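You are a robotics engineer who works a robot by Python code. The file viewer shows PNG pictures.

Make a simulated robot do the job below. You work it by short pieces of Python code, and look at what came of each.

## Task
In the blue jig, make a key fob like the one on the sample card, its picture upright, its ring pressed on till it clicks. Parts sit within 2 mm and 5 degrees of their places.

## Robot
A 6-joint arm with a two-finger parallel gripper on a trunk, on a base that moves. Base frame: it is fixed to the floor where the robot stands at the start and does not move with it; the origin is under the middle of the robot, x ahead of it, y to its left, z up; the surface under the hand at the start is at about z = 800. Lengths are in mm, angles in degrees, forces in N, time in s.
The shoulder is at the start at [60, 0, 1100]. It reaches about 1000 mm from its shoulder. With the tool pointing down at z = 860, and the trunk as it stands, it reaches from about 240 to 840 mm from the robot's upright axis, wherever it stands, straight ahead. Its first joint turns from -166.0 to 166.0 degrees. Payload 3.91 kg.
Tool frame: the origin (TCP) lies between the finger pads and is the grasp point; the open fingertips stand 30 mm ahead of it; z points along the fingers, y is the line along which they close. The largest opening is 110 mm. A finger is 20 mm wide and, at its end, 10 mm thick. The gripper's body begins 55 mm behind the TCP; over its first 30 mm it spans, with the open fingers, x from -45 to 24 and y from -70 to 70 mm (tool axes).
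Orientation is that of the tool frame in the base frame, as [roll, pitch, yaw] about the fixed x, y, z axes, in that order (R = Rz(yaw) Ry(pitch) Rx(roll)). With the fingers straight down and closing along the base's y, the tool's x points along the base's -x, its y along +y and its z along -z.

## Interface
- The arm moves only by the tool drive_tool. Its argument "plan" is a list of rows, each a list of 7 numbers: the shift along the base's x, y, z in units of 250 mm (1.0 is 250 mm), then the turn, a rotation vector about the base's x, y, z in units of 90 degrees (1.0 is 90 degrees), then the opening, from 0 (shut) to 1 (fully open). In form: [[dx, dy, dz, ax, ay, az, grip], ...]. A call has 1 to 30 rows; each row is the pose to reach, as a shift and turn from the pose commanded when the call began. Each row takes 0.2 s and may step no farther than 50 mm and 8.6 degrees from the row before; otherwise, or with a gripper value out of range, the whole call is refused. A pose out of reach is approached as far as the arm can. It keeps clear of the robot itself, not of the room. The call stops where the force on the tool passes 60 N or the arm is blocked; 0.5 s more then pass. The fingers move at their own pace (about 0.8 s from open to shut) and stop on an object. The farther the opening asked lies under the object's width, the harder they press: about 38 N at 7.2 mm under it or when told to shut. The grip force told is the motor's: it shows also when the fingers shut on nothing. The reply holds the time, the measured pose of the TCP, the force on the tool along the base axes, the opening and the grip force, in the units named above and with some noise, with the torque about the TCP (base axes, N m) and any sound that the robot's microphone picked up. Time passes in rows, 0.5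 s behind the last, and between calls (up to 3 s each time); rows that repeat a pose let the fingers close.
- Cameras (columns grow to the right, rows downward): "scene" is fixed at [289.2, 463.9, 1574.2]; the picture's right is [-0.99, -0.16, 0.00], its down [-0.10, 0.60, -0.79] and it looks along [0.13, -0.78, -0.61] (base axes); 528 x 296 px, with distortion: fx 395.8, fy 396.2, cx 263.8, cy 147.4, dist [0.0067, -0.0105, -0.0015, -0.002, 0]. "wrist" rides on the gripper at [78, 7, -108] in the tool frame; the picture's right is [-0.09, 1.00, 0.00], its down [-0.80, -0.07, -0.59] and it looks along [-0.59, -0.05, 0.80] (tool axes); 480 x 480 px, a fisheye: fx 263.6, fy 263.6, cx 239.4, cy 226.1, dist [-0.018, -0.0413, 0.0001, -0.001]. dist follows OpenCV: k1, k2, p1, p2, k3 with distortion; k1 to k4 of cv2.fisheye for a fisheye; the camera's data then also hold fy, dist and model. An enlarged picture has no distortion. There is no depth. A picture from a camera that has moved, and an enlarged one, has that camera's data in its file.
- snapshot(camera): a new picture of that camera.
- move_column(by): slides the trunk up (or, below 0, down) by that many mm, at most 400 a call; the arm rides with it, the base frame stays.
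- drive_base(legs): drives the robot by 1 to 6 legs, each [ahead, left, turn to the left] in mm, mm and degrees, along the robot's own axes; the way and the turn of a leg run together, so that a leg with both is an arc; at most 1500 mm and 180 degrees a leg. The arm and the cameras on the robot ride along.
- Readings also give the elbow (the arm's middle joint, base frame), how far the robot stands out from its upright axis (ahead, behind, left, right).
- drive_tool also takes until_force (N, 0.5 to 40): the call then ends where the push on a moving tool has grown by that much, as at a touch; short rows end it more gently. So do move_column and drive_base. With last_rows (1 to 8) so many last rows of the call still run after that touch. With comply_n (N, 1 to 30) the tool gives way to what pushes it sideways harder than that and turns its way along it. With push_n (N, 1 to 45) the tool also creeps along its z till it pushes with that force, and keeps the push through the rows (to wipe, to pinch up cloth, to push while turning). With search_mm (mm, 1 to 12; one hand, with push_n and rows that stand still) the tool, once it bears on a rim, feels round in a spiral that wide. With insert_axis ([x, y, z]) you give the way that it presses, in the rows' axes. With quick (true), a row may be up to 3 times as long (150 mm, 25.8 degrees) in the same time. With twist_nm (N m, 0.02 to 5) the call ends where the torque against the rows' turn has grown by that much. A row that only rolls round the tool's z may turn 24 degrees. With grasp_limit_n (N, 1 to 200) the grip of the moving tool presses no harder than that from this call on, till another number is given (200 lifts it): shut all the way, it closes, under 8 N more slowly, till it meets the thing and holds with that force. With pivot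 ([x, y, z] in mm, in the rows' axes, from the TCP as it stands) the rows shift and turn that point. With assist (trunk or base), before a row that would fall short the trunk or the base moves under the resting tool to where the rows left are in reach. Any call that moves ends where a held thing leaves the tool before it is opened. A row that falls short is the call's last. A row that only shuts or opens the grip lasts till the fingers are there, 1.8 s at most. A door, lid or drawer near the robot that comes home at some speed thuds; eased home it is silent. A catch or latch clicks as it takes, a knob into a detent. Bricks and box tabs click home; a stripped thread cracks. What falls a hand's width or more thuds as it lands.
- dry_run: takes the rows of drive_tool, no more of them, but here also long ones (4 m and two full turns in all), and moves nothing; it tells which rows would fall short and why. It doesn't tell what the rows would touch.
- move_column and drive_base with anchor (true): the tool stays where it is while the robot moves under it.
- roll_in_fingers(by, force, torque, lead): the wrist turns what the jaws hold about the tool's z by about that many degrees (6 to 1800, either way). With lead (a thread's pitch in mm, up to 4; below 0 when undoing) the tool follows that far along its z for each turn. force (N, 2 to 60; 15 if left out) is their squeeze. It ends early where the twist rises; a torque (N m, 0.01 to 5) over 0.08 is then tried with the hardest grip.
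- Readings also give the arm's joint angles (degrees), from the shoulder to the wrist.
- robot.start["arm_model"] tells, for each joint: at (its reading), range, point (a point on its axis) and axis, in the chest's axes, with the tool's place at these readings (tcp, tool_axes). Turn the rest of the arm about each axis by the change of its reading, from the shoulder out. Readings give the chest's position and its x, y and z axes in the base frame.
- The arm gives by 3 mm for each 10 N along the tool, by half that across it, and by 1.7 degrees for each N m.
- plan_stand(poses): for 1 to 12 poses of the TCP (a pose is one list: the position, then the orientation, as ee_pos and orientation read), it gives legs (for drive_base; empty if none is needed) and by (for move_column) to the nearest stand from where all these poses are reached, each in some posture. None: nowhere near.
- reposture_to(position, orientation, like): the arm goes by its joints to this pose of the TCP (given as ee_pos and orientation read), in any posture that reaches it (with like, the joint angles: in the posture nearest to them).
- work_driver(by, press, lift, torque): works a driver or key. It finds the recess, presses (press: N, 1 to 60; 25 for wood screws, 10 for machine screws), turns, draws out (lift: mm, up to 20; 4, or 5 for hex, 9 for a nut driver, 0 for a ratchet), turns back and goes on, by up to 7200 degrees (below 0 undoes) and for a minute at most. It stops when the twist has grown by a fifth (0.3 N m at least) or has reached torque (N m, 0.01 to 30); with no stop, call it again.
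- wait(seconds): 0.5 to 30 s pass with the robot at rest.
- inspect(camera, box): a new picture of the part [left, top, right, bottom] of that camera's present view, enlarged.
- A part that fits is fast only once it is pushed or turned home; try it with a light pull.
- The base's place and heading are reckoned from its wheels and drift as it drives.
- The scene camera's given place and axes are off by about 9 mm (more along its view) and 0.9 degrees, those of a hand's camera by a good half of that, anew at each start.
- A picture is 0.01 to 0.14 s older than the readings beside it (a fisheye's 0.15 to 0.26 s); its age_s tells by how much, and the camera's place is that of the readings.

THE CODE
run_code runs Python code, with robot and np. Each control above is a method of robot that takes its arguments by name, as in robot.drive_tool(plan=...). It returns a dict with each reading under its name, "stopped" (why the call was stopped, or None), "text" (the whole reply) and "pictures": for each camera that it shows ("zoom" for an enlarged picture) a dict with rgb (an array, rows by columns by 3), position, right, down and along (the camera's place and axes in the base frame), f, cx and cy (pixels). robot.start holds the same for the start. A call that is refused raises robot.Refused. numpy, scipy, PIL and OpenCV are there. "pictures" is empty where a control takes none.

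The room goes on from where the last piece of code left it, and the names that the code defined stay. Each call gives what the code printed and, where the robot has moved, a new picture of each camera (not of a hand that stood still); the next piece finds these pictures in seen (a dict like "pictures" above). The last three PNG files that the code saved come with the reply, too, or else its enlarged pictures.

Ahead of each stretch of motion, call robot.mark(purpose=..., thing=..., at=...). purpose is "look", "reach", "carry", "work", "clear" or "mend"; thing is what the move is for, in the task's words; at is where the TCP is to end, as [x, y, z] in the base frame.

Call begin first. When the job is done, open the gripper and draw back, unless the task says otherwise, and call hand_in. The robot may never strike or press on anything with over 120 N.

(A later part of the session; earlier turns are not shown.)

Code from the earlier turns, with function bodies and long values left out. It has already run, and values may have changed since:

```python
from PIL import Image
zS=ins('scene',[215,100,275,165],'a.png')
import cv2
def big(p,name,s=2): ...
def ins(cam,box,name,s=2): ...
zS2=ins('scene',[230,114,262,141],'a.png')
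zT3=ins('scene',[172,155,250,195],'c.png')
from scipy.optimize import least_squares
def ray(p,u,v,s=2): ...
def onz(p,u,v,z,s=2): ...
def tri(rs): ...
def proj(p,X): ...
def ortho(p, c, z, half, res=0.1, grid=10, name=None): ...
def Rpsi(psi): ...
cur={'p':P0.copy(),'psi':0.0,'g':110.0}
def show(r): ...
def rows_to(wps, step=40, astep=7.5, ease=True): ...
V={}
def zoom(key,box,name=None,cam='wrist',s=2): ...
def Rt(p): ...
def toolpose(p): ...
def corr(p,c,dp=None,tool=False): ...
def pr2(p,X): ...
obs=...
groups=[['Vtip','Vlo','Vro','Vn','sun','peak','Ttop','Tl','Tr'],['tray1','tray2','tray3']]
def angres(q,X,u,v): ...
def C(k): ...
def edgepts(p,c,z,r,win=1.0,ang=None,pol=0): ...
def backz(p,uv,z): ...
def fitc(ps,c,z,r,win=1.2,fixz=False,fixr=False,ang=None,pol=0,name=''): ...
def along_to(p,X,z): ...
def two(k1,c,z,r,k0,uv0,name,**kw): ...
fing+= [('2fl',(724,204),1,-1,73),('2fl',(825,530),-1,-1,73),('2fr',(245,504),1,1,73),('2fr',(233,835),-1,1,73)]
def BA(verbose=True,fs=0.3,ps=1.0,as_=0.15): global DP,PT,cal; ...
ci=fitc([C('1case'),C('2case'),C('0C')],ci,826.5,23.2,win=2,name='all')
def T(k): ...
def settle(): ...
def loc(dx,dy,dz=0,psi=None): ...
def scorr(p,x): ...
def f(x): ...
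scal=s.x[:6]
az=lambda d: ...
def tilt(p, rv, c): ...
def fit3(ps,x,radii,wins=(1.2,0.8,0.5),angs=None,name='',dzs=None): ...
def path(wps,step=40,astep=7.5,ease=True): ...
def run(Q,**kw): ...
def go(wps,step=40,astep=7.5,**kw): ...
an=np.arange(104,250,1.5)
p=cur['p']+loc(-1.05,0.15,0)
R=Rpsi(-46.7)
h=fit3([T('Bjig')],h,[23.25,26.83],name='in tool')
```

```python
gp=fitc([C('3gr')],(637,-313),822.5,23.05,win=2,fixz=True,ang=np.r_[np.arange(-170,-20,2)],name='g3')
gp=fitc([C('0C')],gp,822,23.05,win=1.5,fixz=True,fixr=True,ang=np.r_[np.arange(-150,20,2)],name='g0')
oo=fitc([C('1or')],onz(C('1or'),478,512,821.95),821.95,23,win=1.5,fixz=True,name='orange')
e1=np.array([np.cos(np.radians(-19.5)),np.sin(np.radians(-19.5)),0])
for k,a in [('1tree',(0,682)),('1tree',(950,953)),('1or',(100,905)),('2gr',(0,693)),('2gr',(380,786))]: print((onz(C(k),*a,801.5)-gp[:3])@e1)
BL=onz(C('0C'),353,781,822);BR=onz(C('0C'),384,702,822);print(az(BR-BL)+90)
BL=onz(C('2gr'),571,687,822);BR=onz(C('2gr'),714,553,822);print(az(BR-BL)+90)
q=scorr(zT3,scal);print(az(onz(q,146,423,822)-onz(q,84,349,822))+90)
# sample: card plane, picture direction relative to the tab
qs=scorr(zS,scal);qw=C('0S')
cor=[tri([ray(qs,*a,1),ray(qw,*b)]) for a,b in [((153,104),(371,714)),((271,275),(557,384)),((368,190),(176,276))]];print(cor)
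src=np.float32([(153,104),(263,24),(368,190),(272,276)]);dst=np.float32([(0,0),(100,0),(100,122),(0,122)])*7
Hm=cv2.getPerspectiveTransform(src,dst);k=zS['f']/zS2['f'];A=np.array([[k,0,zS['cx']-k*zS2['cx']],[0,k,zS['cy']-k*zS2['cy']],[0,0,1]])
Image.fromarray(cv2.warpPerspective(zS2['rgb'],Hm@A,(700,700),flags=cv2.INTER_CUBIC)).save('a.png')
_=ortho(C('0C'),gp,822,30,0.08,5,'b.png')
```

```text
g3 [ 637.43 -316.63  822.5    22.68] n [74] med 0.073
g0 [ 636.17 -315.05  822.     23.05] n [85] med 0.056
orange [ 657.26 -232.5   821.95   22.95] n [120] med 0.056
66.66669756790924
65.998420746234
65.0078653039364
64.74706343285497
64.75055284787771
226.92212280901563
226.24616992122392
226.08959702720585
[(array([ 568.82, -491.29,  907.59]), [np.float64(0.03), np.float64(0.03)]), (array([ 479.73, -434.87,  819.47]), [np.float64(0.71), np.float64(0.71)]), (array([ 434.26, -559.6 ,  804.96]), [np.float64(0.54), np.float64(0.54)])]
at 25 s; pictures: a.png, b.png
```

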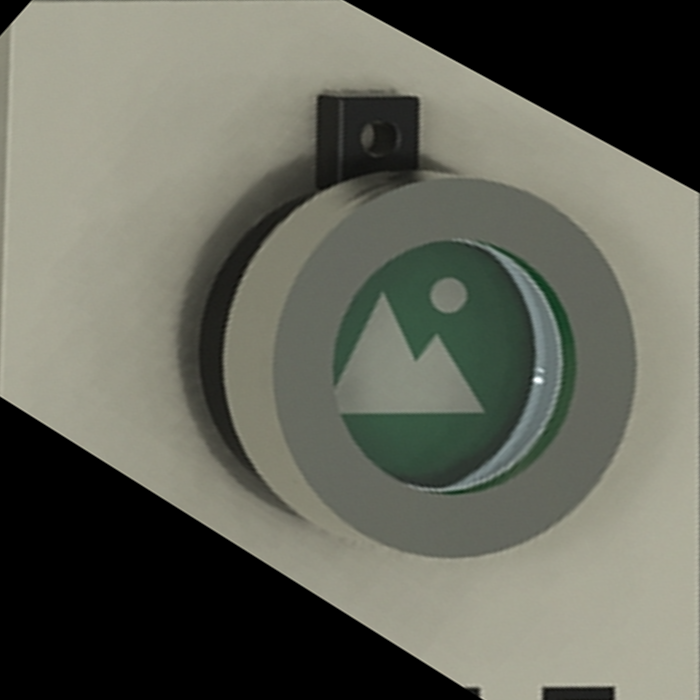

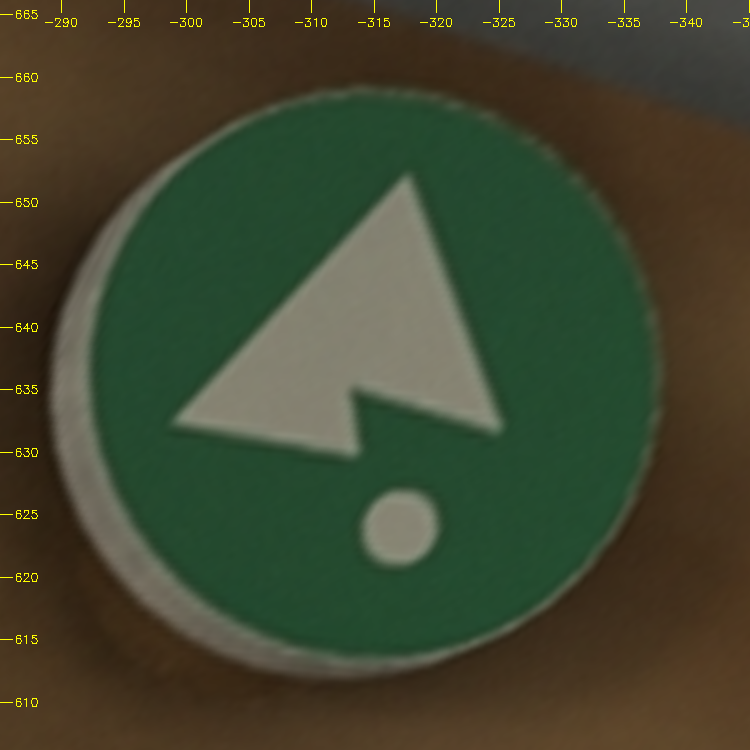

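```python
cur['p']=np.array([175.07,-398.1,845.9]);cur['R']=Rpsi(-46.7);cur['psi']=-46.7
p=cur['p']+loc(0,-0.8,0);R=cur['R']
robot.mark(purpose='clear',thing='key fob case',at=[175,-398,866])
r=run([(p,R,65),(p,R,65),(p+[0,0,6],R,65),(p+[0,0,20],R,65)])
zoom('Cjig',[150,85,315,250],'b.png')
robot.mark(purpose='reach',thing='green mountain picture',at=[636.5,-315.3,850])
r=go([(p+[15,3,38],-45,65),((610,-320,888),-20,65),((634,-315.6,874),-20,65),((636.5,-315.3,855),-20,65)],step=38)
settle()
zoom('Dg',[170,130,290,250],'a.png')
hg=fitc([T('Dg')],(0,0),-33,23,win=2.5,fixz=True,ang=np.arange(-100,100,2),name='g')
print(toolpose(V['Dg'])[1],cur['p'])
```

```text
{'time_s': 26.7, 'ee_pos': [174.2, -397.6, 865.7], 'orientation': [179.8, 0.1, 133.7], 'ft_force': [0.1, -0.2, 0.3], 'wrist_torque': [0.02, -0.05, 0.01], 'width': 65.0, 'gripper_force': 0.0, 'stopped': None, 'joint angles': [64.9, 49.4, 0.0, 104.4, 0.4, 26.1, -18.8], 'chest position': [0.6, -1.4, 1099.7]}
["joints allow a turn about the tool's z of: [190.0, -150.0]"]
Cjig [ 125.9 -336.9  974.3] [ 174.2 -397.6  865.7] [179.8   0.1 133.7] False
{'time_s': 30.8, 'ee_pos': [638.0, -315.2, 855.7], 'orientation': [-179.8, 0.2, 160.0], 'ft_force': [-0.5, 0.6, -0.8], 'wrist_torque': [0.0, 0.01, -0.01], 'width': 65.0, 'gripper_force': 0.0, 'stopped': None, 'joint angles': [22.9, 68.4, 0.0, 55.5, -0.3, 55.8, -2.7], 'chest position': [1.8, -1.4, 1099.9]}
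["joints allow a turn about the tool's z of: [170.0, -170.0]"]
{'time_s': 31.3, 'ee_pos': [637.7, -315.3, 855.6], 'orientation': [-179.8, 0.1, 160.0], 'ft_force': [-0.2, 0.1, 0.3], 'wrist_torque': [-0.03, -0.04, -0.01], 'width': 65.0, 'gripper_force': 0.0, 'stopped': None, 'joint angles': [22.9, 68.3, 0.0, 55.6, -0.3, 55.8, -2.7], 'chest position': [1.8, -1.4, 1099.9]}
['mean force: [0.09, 0.54, -0.02]']
Dg [ 568.2 -281.9  964.7] [ 637.7 -315.3  855.6] [-179.8    0.1  160. ] False
g [  0.53  -0.59 -33.    21.99] n [53] med 0.253
[ 639.04 -315.54  856.93] [ 636.5 -315.3  855. ]
at 31 s; pictures: scene, wrist, b.png, a.png
```

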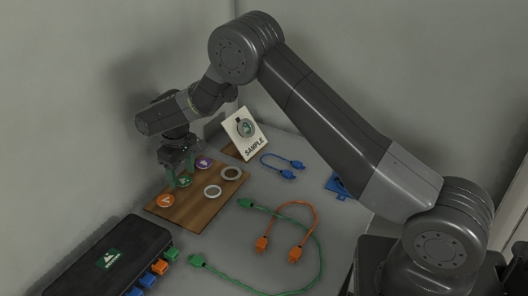

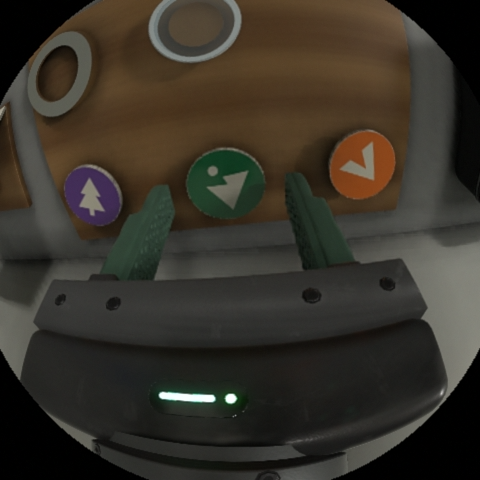

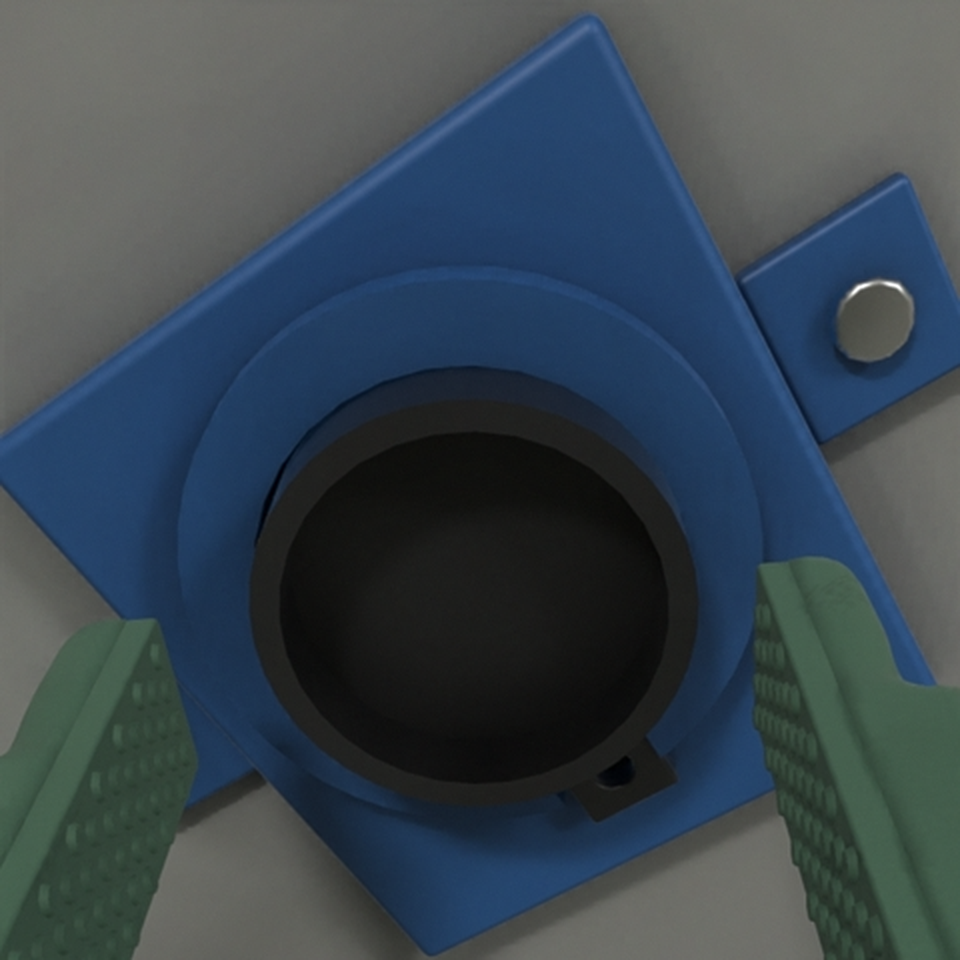

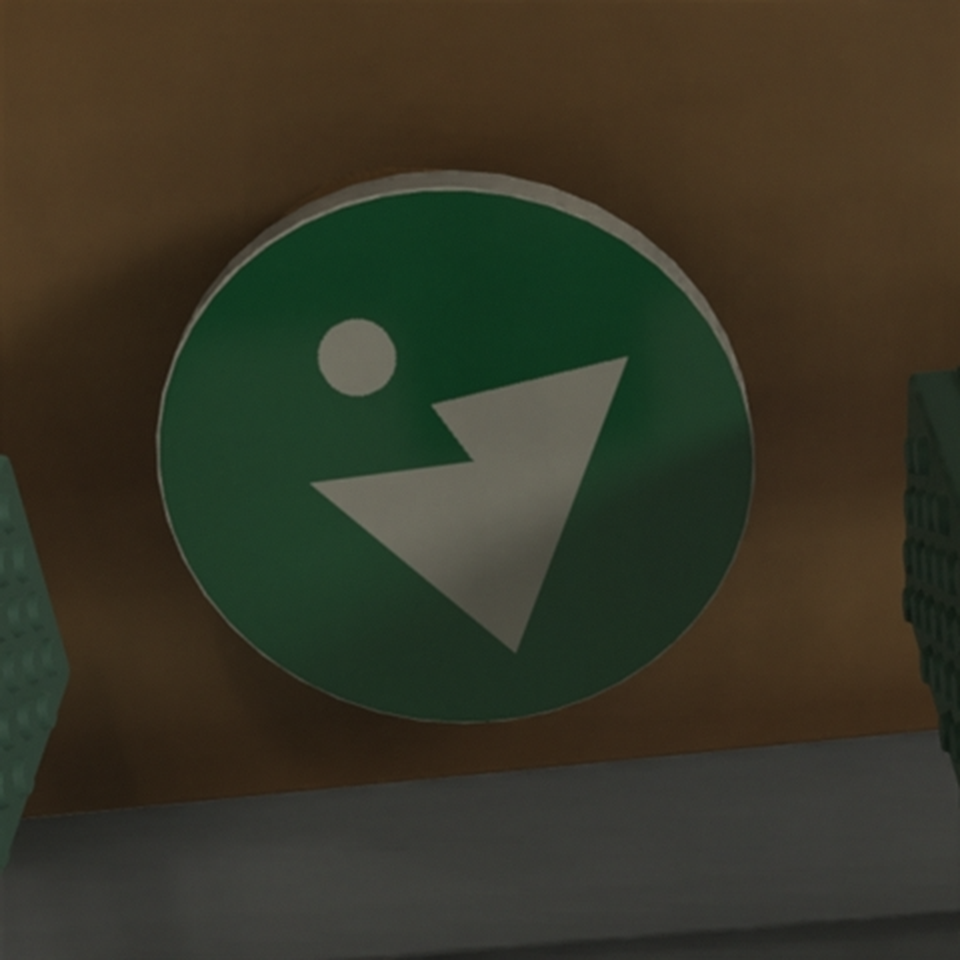

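```python
zoom('Dor',[318,120,406,208],'a.png');zoom('Dtree',[55,155,135,235],'b.png');zoom('Dlens',[140,0,250,75],'c.png');zoom('Dring',[40,45,100,120]);
for k,a,w in [('0fl',(617,240),110.1),('0fr',(207,284),110.1),('1fl',(752,202),80),('1fr',(306,225),80),('9case',(119,415),52.8),('9case',(799,355),52.8),('5case',(80,859),16.7),('5case',(234,844),16.7)]:
    X=onz(T(k),*a,-30);print(k,w,X,abs(X[1])-w/2)
```

```text
Dor [ 568.2 -281.9  964.7] [ 637.7 -315.3  855.6] [-179.8    0.1  160. ] False
Dtree [ 568.2 -281.9  964.7] [ 637.7 -315.3  855.6] [-179.8    0.1  160. ] False
Dlens [ 568.2 -281.9  964.7] [ 637.7 -315.3  855.6] [-179.8    0.1  160. ] False
Dring [ 568.2 -281.9  964.7] [ 637.7 -315.3  855.6] [-179.8    0.1  160. ] False
0fl 110.1 [ -9.5  -55.99 -30.  ] 0.9426957694023628
0fr 110.1 [-10.02  55.9  -30.  ] 0.8536784014476666
1fl 80 [ -9.63 -40.98 -30.  ] 0.9806924777743262
1fr 80 [ -9.93  40.87 -30.  ] 0.8721444943670562
9case 52.8 [ -9.79 -27.34 -30.  ] 0.9371420200315654
9case 52.8 [ -9.92  27.32 -30.  ] 0.9190560553996221
5case 16.7 [ -9.67  -4.66 -30.  ] -3.6881261814978448
5case 16.7 [ -9.79   4.62 -30.  ] -3.7328749467913056
at 31 s; pictures: a.png, b.png, c.png
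```

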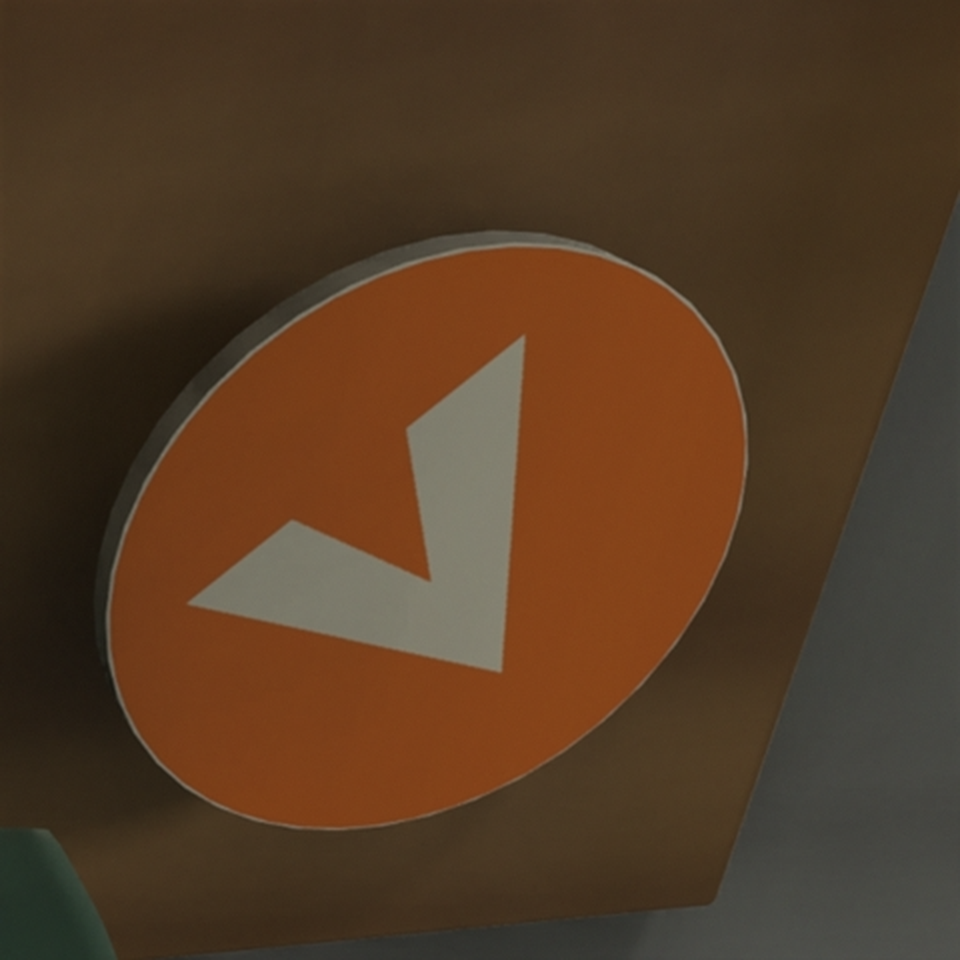

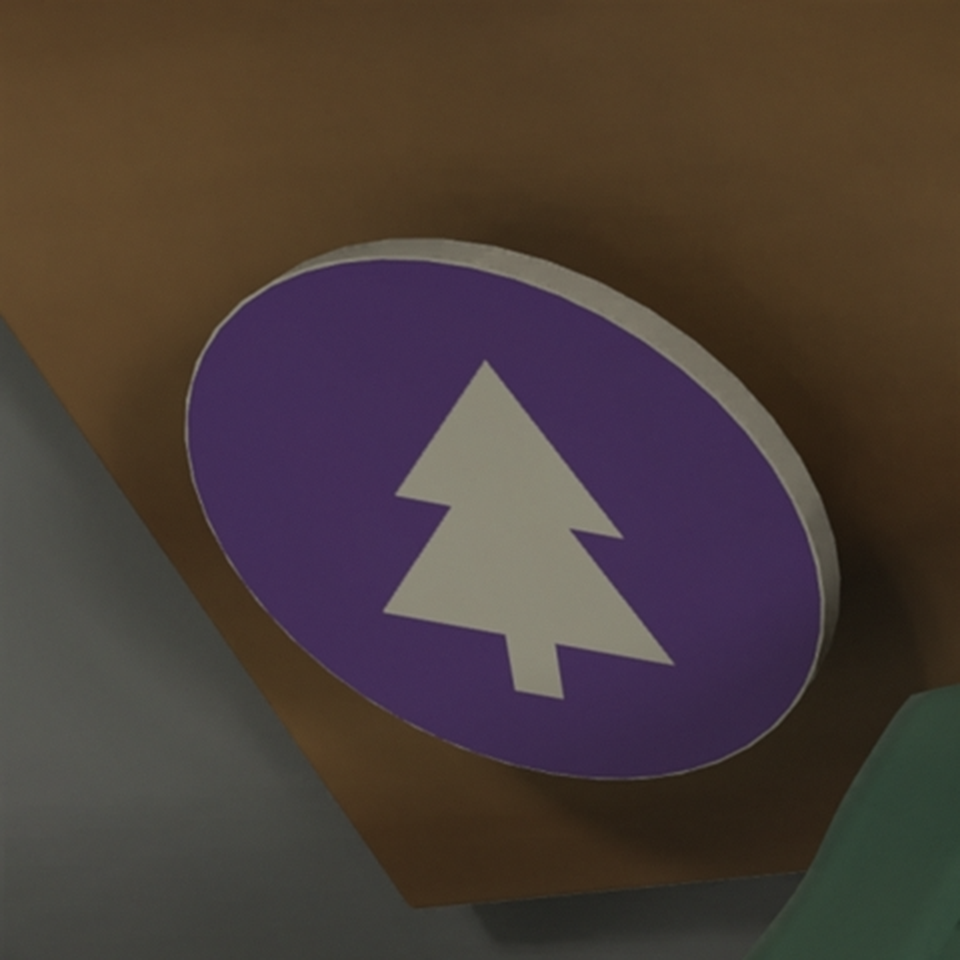

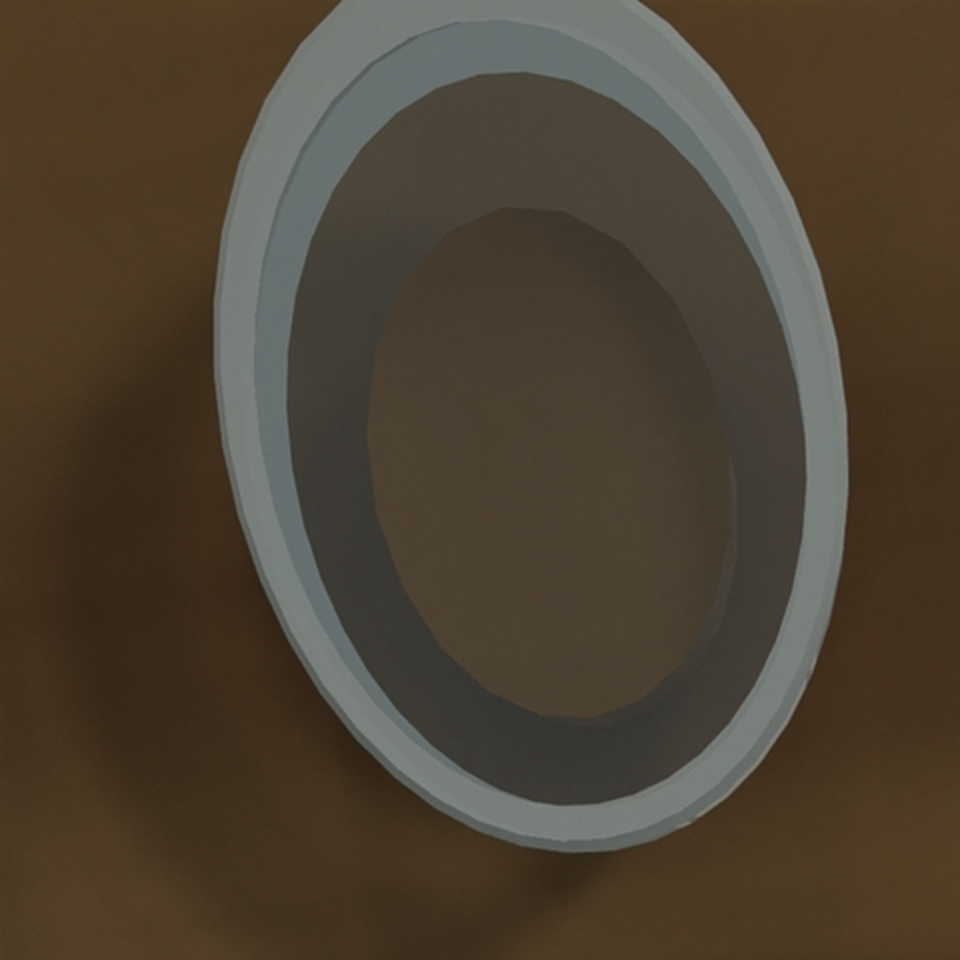

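```python
fing+=[('9case',(119,415),1,-1,52.8),('9case',(799,355),1,1,52.8)]
for n,o in {'sun':('Dg',357,357),'peak':('Dg',309,483),'notch':('Dg',473,461),'BL':('Dg',516,654),'Vtip':('Dor',502,673),'Vlo':('Dor',186,604),'Vro':('Dor',525,334),'Vn':('Dor',431,582),'Ttop':('Dtree',486,359),'Tl':('Dtree',382,612),'Tr':('Dtree',676,665)}.items(): obs[n].append(o)
obs['BR']=[('0C',384,702),('Dg',629,356)];groups[0].append('BR')
obs['tray2'].append(('Dtree',413,908))
cal_old=cal.copy();BA()
def chroma(p,w):
    q=dict(p);im=p['rgb'].astype(float);c=(im@np.array(w))/(im.sum(-1)+5)*300;q['rgb']=np.repeat(c[...,None],3,-1);return q
def red(p):
    q=dict(p);q['rgb']=np.repeat(p['rgb'][...,:1],3,-1);return q
zg=PT['notch'][2]
gp=fitc([red(C('Dg'))],onz(C('Dg'),456,465,zg),zg,22.8,win=1.5,fixz=True,pol=1,name='green edge')
go_=fitc([red(C('Dg'))],gp,zg,23.1,win=0.5,fixz=True,pol=-1,name='white edge')
RG=gp[3]
hg=fitc([red(T('Dg'))],onz(T('Dg'),456,465,-34),-34,RG,win=1.5,fixr=True,pol=1,name='in tool')
for t in (2.5,3,3.5): print(t,np.linalg.norm(onz(T('Dg'),452,170,hg[2]-t)[:2]-hg[:2]))
print(az(onz(T('Dg'),629,356,hg[2])-onz(T('Dg'),516,654,hg[2]))+90)
ci=fitc([C('1case'),C('2case'),C('0C')],ci,825.5,23.2,win=1.5,name='case in')
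h=fit3([T('9case')],[-1.1,0,-20.5,0,0],[23.25,26.83],name='case in tool')
cj=fit3([T('Cjig')],[*onz(T('Cjig'),474,612,-37)[:3],0,0],[23.25,26.83],wins=(2,1.5,1,0.6),name='case in jig')
fitc([T('Cjig')],cj,cj[2]-10,37.05,win=1,fixz=True,ang=np.arange(45,330,2),name='jig out')
```

```text
cost 39.287944784430735 189 cal [-4.9   5.73  5.7  -0.41  0.15  0.17  0.05] sd [0.58 0.39 0.76 0.12 0.17 0.09 0.27] fg [9.81 0.94]
0 [-0.31  0.07  0.07  0.04  0.02 -0.01]
1 [ 0.24 -0.8  -0.71  0.04  0.06 -0.05]
2 [ 0.26  0.2   1.23  0.06  0.01 -0.09]
D [-0.19  0.52 -0.59 -0.05 -0.04  0.11]
Vtip [ 669.59 -228.12  822.49] [0.81 0.6  1.04]
Vlo [ 653.24 -249.27  822.47] [0.78 0.61 1.04]
Vro [ 643.19 -223.59  822.39] [0.77 0.58 1.04]
Vn [ 659.38 -232.11  822.52] [0.79 0.6  1.04]
sun [ 624.03 -317.08  822.5 ] [0.76 0.71 1.05]
peak [ 631.7  -325.49  822.38] [0.77 0.73 1.05]
Ttop [ 589.3  -390.03  822.4 ] [0.76 0.92 1.05]
Tl [ 601.73 -414.21  822.53] [0.79 1.   1.05]
Tr [ 615.52 -396.86  822.49] [0.79 0.94 1.05]
hole [ 594.1  -176.66  813.23] [0.74 0.55 1.06]
tray1 [ 460.48 -397.39  806.61] [0.83 1.1  1.1 ]
tray2 [ 631.02 -455.06  806.62] [0.89 1.27 1.1 ]
tray3 [ 543.9  -150.17  806.56] [0.71 0.56 1.07]
card [ 481.46 -449.38  805.34] [0.87 3.72 3.49]
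BL [ 652.62 -317.87  822.51] [0.8  0.72 1.06]
notch [ 635.42 -313.13  822.43] [0.77 0.71 1.05]
tabA [ 592.81 -167.4   813.28] [0.76 0.56 1.09]
tabB [ 603.4  -175.66  813.24] [0.78 0.56 1.09]
BR [ 632.58 -298.79  822.55] [0.76 0.68 1.06]
green edge [ 636.25 -315.    822.43   22.75] n [120] med 0.029
white edge [ 636.28 -314.97  822.43   23.13] n [93] med 0.021
in tool [ -2.5   -0.74 -34.05  22.75] n [120] med 0.03
2.5 23.30026792661936
3 23.12713187537788
3.5 22.95401630992395
246.413011972946
case in [ 572.12 -204.04  825.71   23.31] n [120, 120, 120] med 0.033
case in tool [ -1.24   0.11 -20.37  -0.18  -0.09] [119, 120] 0.024
case in jig [ -1.22   1.06 -39.21  -0.24   0.2 ] [120, 120] 0.031
jig out [ -1.52   0.46 -49.21  36.56] n [136] med 0.065
at 31 s; pictures: none, as the robot has not moved
```

```python
RI,RO=23.3,26.88
p=cur['p']+loc(-2.4,-0.74,0);R=cur['R']
r=run([(p+[0,0,-3],R,56),(p+[0,0,-5.3],R,56),(p+[0,0,-6.15],R,56)])
settle()
zoom('Eg',[170,130,290,250],'a.png')
hg=fitc([red(T('Eg'))],(0,0),-28,RG,win=1.8,fixr=True,pol=1,name='in tool')
print(toolpose(V['Eg'])[1],cur['p'])
```

```text
{'time_s': 32.4, 'ee_pos': [634.3, -317.0, 848.3], 'orientation': [-179.9, 0.0, 159.8], 'ft_force': [-0.3, 0.0, 0.8], 'wrist_torque': [-0.01, 0.05, -0.01], 'width': 55.8, 'gripper_force': 0.1, 'stopped': None, 'joint angles': [23.1, 68.8, 0.0, 56.0, -0.2, 55.1, -2.9], 'chest position': [1.8, -1.4, 1099.9]}
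["joints allow a turn about the tool's z of: [170.0, -170.0]"]
{'time_s': 32.9, 'ee_pos': [634.3, -316.9, 848.3], 'orientation': [-179.9, 0.0, 159.8], 'ft_force': [0.1, 0.0, -0.3], 'wrist_torque': [-0.01, -0.01, -0.04], 'width': 55.8, 'gripper_force': 0.1, 'stopped': None, 'joint angles': [23.1, 68.8, 0.0, 56.0, -0.2, 55.1, -2.9], 'chest position': [1.8, -1.4, 1099.9]}
['mean force: [0.06, 0.28, -0.19]']
Eg [ 563.5 -282.8  958.2] [ 634.3 -316.9  848.3] [-179.9    0.   159.8] False
in tool [  0.7    1.24 -27.2   22.75] n [120] med 0.028
[ 634.46 -316.17  850.43] [ 633.99 -315.17  848.85]
at 33 s; pictures: scene, wrist, a.png
```

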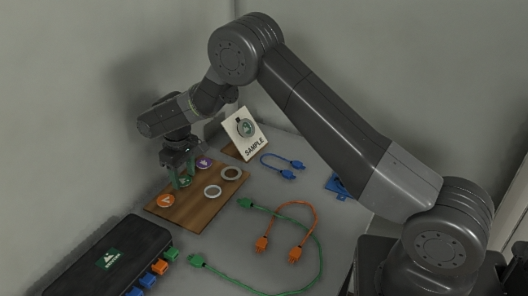

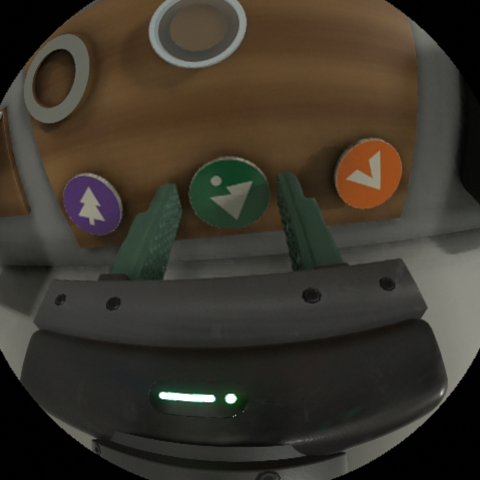

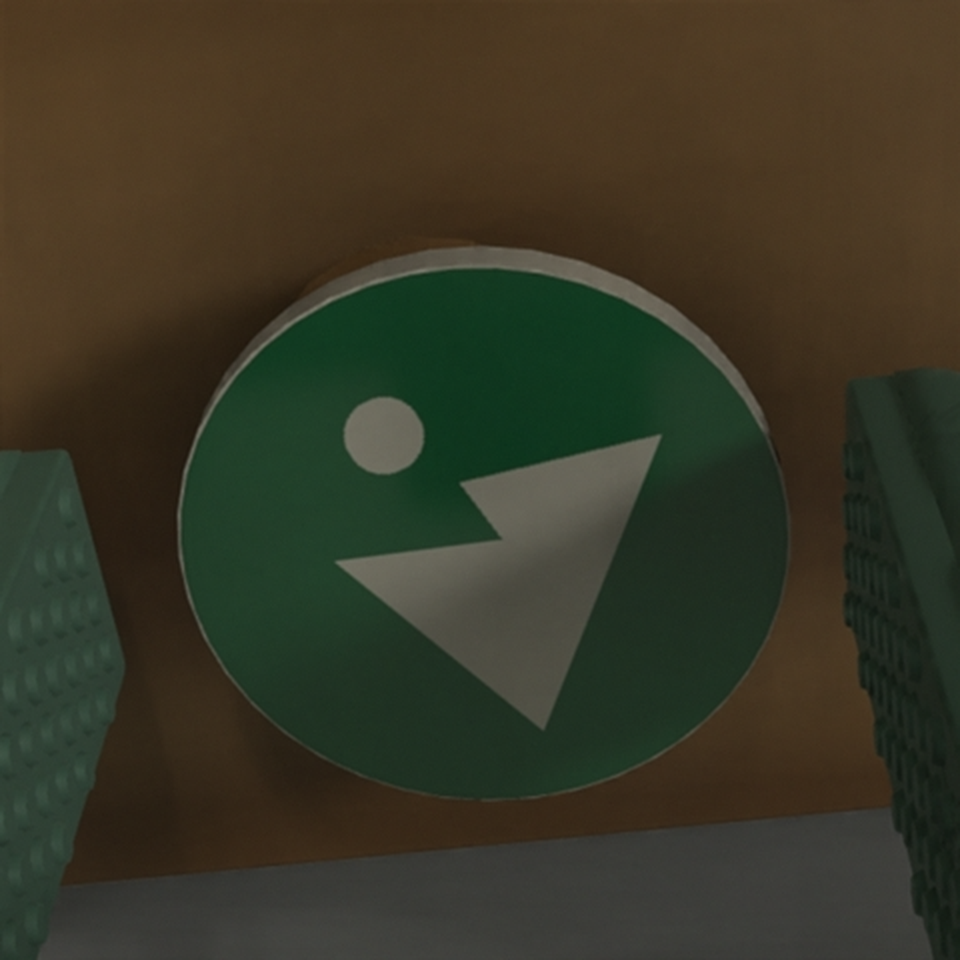

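```python
p=cur['p']+loc(0.4,1.0,0.65);R=cur['R']
r=run([(p,R,51)])
settle()
zoom('Fg',[170,130,290,250],'a.png')
hg=fitc([red(T('Fg'))],(0,0),-28,RG,win=1.8,fixr=True,pol=1,name='in tool')
print(toolpose(V['Fg'])[1],cur['p'])
```

```text
{'time_s': 33.5, 'ee_pos': [634.1, -314.7, 850.0], 'orientation': [-179.9, -0.1, 159.8], 'ft_force': [0.1, -0.2, 0.2], 'wrist_torque': [0.0, -0.02, 0.04], 'width': 51.0, 'gripper_force': 0.1, 'stopped': None, 'joint angles': [23.0, 68.7, 0.0, 55.9, -0.2, 55.3, -2.9], 'chest position': [1.8, -1.4, 1099.9]}
["joints allow a turn about the tool's z of: [170.0, -170.0]"]
{'time_s': 34.0, 'ee_pos': [634.1, -314.7, 850.0], 'orientation': [-179.9, -0.1, 159.8], 'ft_force': [-0.5, -0.1, 0.5], 'wrist_torque': [-0.02, 0.01, 0.01], 'width': 51.0, 'gripper_force': 0.0, 'stopped': None, 'joint angles': [23.0, 68.7, 0.0, 55.9, -0.2, 55.3, -2.9], 'chest position': [1.8, -1.4, 1099.9]}
['mean force: [0.15, 0.28, 0.06]']
Fg [ 565.  -281.7  957.4] [ 634.1 -314.7  850. ] [-179.9   -0.1  159.8] False
in tool [  0.54  -0.01 -28.08  22.75] n [120] med 0.026
[ 635.69 -315.02  849.43] [ 634.71 -314.37  849.5 ]
at 34 s; pictures: scene, wrist, a.png
```

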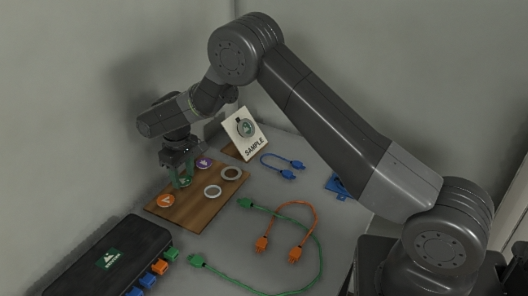

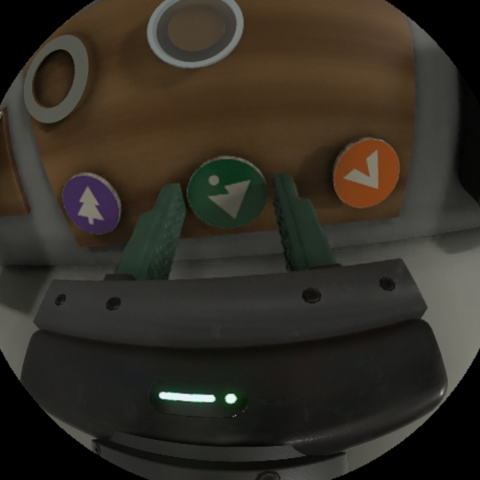

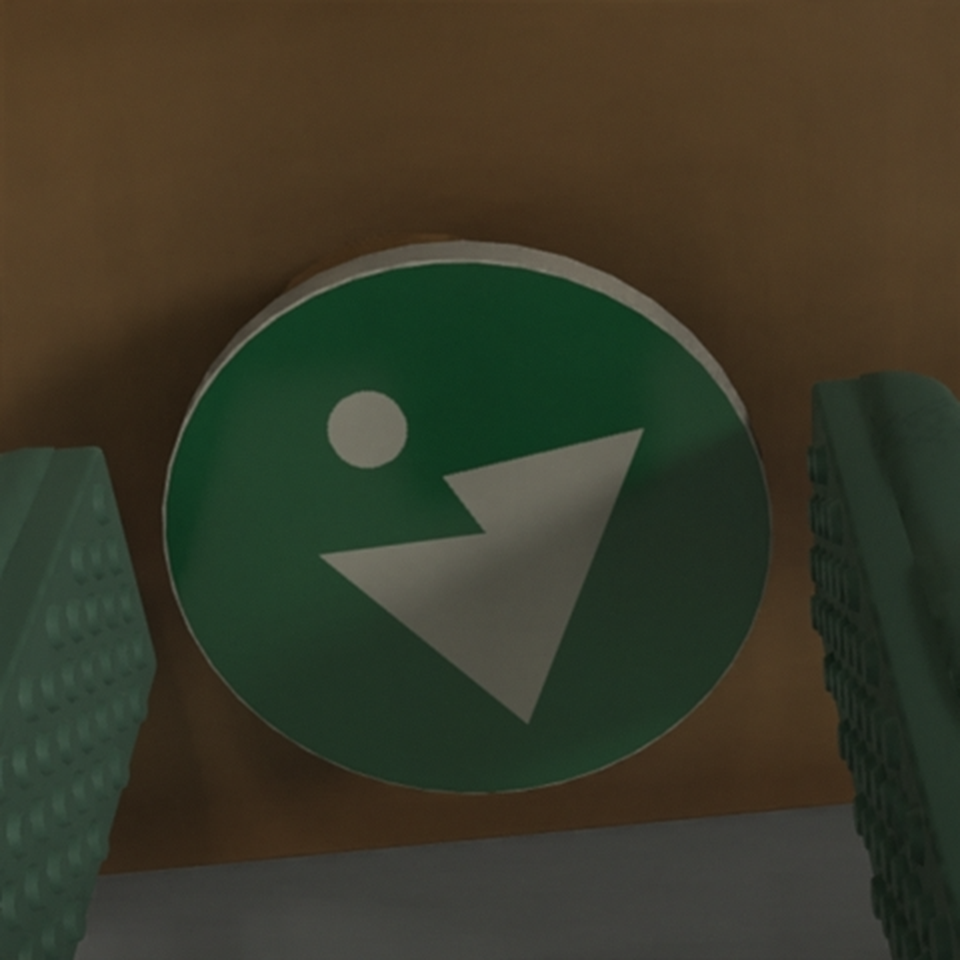

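```python
r=run([(cur['p'],cur['R'],0)],grasp_limit_n=12)
zoom('Gg',[170,130,290,250],'a.png')
hg=fit3([red(T('Gg'))],[*hg[:3],0,0],[RG],wins=(0.5,0.3,0.25),name='in tool')
def fitpic(k,x0):
    x=np.array(x0,float);p=red(T(k))
    for w in (1.5,0.8,0.5):
        e=edgepts(tilt(p,x[3:],x),(0,0),0,RG,w,None,1)
        s=least_squares(lambda y:np.linalg.norm(backz(tilt(p,y[3:],y),e,0)[:,:2],axis=1)-RG,x,loss='soft_l1',f_scale=0.04);x=s.x
    print(k,x,len(e),np.median(abs(s.fun)).round(3));return x
hg=fitpic('Gg',hg)
if 43<r['width']<47:
    robot.mark(purpose='carry',thing='green mountain picture',at=[175.4,-397.4,855])
    r=run([(cur['p']+[0,0,d],cur['R'],0) for d in (1.5,4)])
    zoom('Hg',[170,130,290,250]);hg=fitpic('Hg',hg)
    settle()
    zoom('Ig',[170,130,290,250],'b.png');hg=fitpic('Ig',hg)
```

```text
{'time_s': 35.4, 'ee_pos': [634.5, -314.8, 849.7], 'orientation': [179.8, -0.1, 160.0], 'ft_force': [0.0, -0.9, -0.5], 'wrist_torque': [-0.01, 0.01, 0.02], 'width': 44.8, 'gripper_force': 11.1, 'stopped': None, 'joint angles': [23.1, 68.8, 0.0, 55.7, 0.2, 55.5, -3.1], 'chest position': [1.8, -1.4, 1099.9]}
['mean force: [-0.21, 0.18, 0.14]', "joints allow a turn about the tool's z of: [170.0, -170.0]"]
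Gg [ 565.2 -281.7  958.8] [ 634.5 -314.8  849.7] [179.8  -0.1 160. ] False
in tool [  0.23   0.18 -27.45   0.32   0.78] [120] 0.016
Gg [  0.26   0.17 -27.5    0.32   0.73] 120 0.02
{'time_s': 36.0, 'ee_pos': [634.4, -314.5, 853.2], 'orientation': [179.8, -0.1, 160.0], 'ft_force': [-0.3, -0.8, 0.7], 'wrist_torque': [0.0, 0.01, 0.01], 'width': 44.8, 'gripper_force': 11.2, 'stopped': None, 'joint angles': [23.1, 68.4, 0.0, 55.9, 0.2, 55.7, -3.1], 'chest position': [1.8, -1.4, 1099.9]}
["joints allow a turn about the tool's z of: [170.0, -170.0]"]
Hg [ 564.2 -281.7  962. ] [ 634.4 -314.5  853.2] [179.8  -0.1 160. ] False
Hg [  0.26   0.16 -27.49   0.33   0.73] 120 0.015
{'time_s': 36.5, 'ee_pos': [634.4, -314.5, 853.2], 'orientation': [179.8, -0.1, 160.0], 'ft_force': [0.4, -0.1, -0.3], 'wrist_torque': [0.02, 0.01, -0.02], 'width': 44.8, 'gripper_force': 10.6, 'stopped': None, 'joint angles': [23.1, 68.4, 0.0, 55.9, 0.2, 55.7, -3.2], 'chest position': [1.8, -1.4, 1099.9]}
['mean force: [0.24, 0.0, 0.17]']
Ig [ 564.2 -281.7  961.9] [ 634.4 -314.5  853.2] [179.8  -0.1 160. ] False
Ig [  0.26   0.16 -27.49   0.32   0.74] 120 0.016
at 37 s; pictures: scene, wrist, a.png, b.png
```

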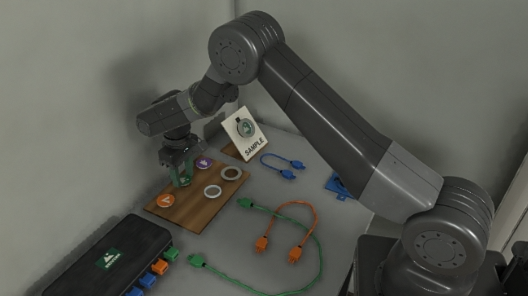

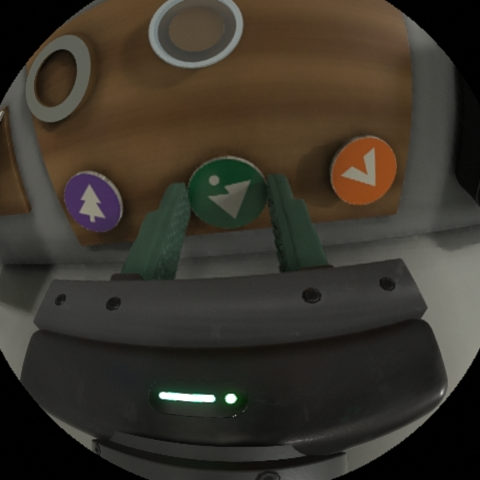

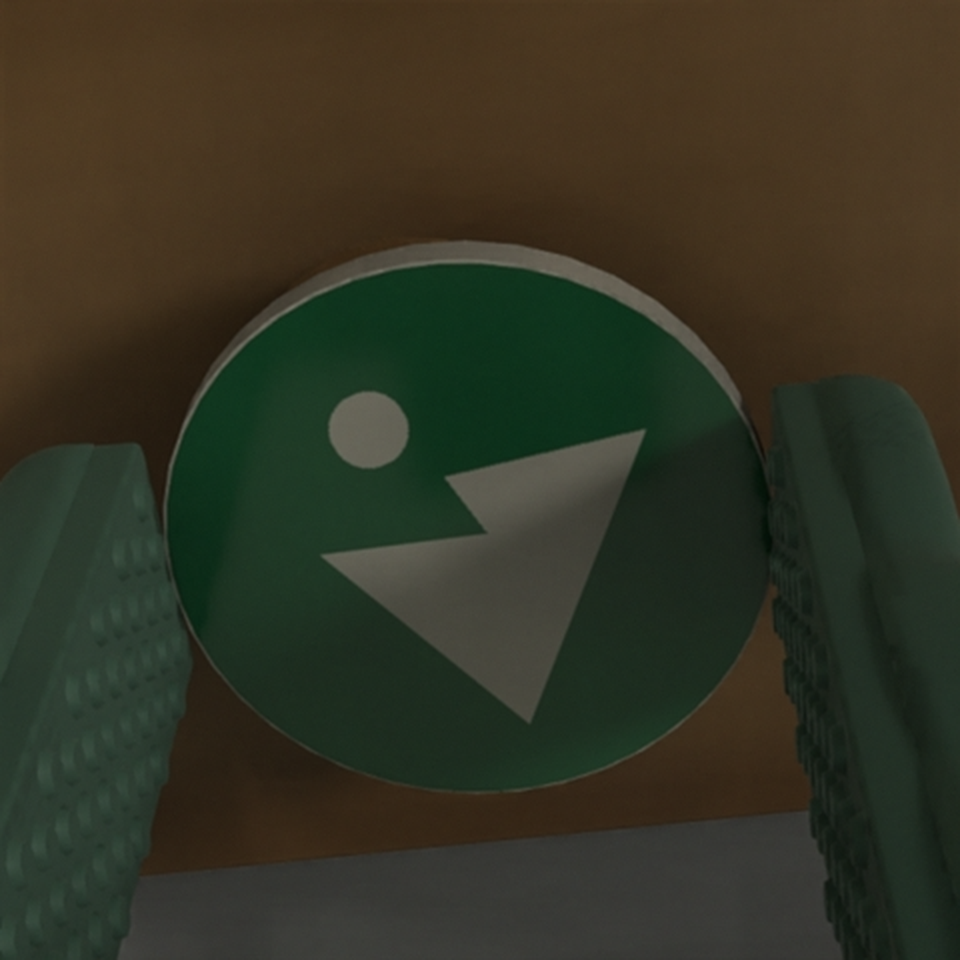

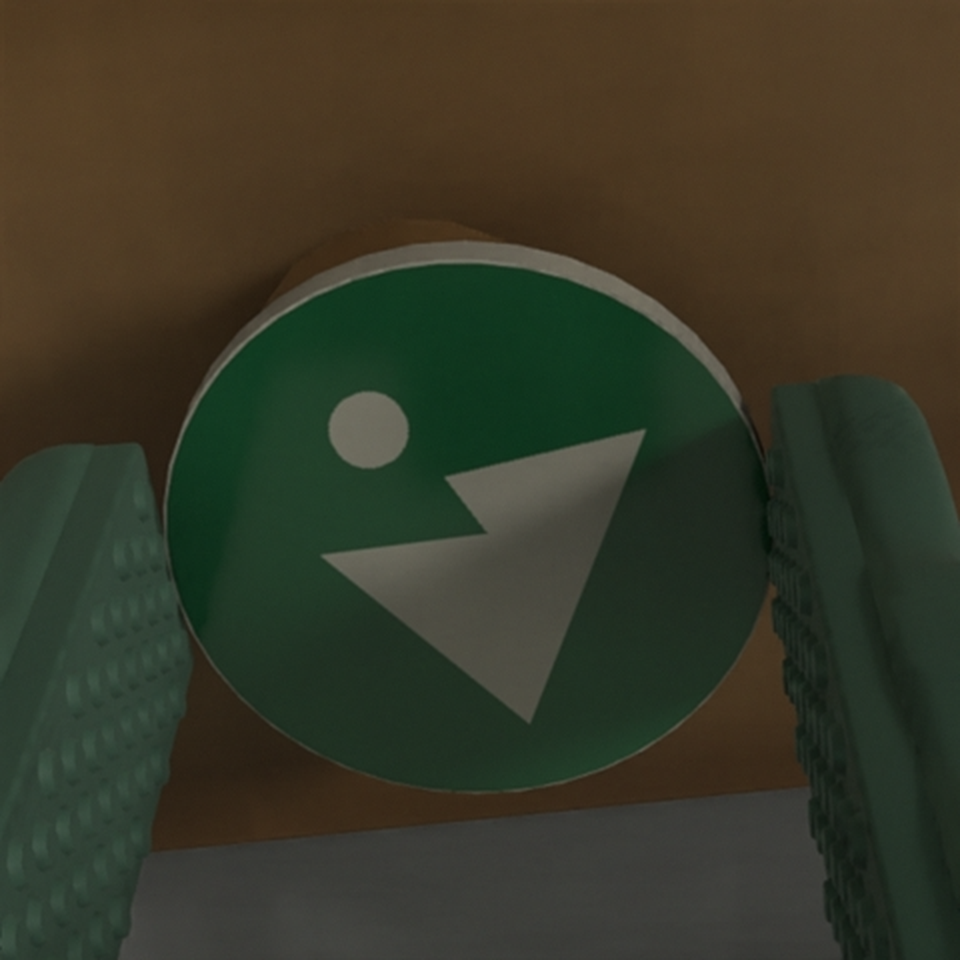

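```python
q=tilt(T('Ig'),hg[3:],hg);up=az(onz(q,647,429,0)-onz(q,530,724,0))+90;print(up)
psi=-19.8-up+360
K=np.array([175.4,-397.3,824.9]);pt=K+loc(-hg[0],-hg[1],35,psi)+[-0.5,0,-0.3]
p=cur['p'].copy()
r=go([(p+[-2,0,12],-20,0),(p+[-35,3,20],-16,0),(pt+[25,4,12],psi-4,0),(pt+[3,0,8],psi,0),(pt,psi,0)],step=26,astep=6.5)
settle()
zoom('Jg',[165,120,295,250],'a.png');hg=fitpic('Jg',hg)
zoom('Jall',[120,60,350,290],'b.png')
```

```text
246.46865650567216
{'time_s': 41.7, 'ee_pos': [174.7, -396.7, 859.8], 'orientation': [179.8, 0.2, -86.5], 'ft_force': [-0.4, 1.2, -0.3], 'wrist_torque': [0.01, 0.01, 0.02], 'width': 44.8, 'gripper_force': 10.8, 'stopped': None, 'joint angles': [64.7, 50.4, 0.0, 104.4, -0.3, 25.5, -158.0], 'chest position': [0.5, -3.2, 1099.6]}
["joints allow a turn about the tool's z of: [330.0, -10.0]"]
{'time_s': 42.2, 'ee_pos': [175.3, -396.6, 858.6], 'orientation': [179.8, 0.2, -86.5], 'ft_force': [-0.2, -0.2, 0.4], 'wrist_torque': [-0.02, 0.02, -0.02], 'width': 44.8, 'gripper_force': 11.3, 'stopped': None, 'joint angles': [64.6, 50.5, 0.0, 104.4, -0.4, 25.4, -157.8], 'chest position': [0.5, -3.2, 1099.6]}
['mean force: [0.37, -0.04, 0.4]']
Jg [ 175.1 -475.5  967.4] [ 175.3 -396.6  858.6] [179.8   0.2 -86.5] False
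Jg [  0.39   0.07 -27.91   0.3    0.66] 120 0.012
Jall [ 175.1 -475.5  967.4] [ 175.3 -396.6  858.6] [179.8   0.2 -86.5] False
at 42 s; pictures: scene, wrist, a.png, b.png
```

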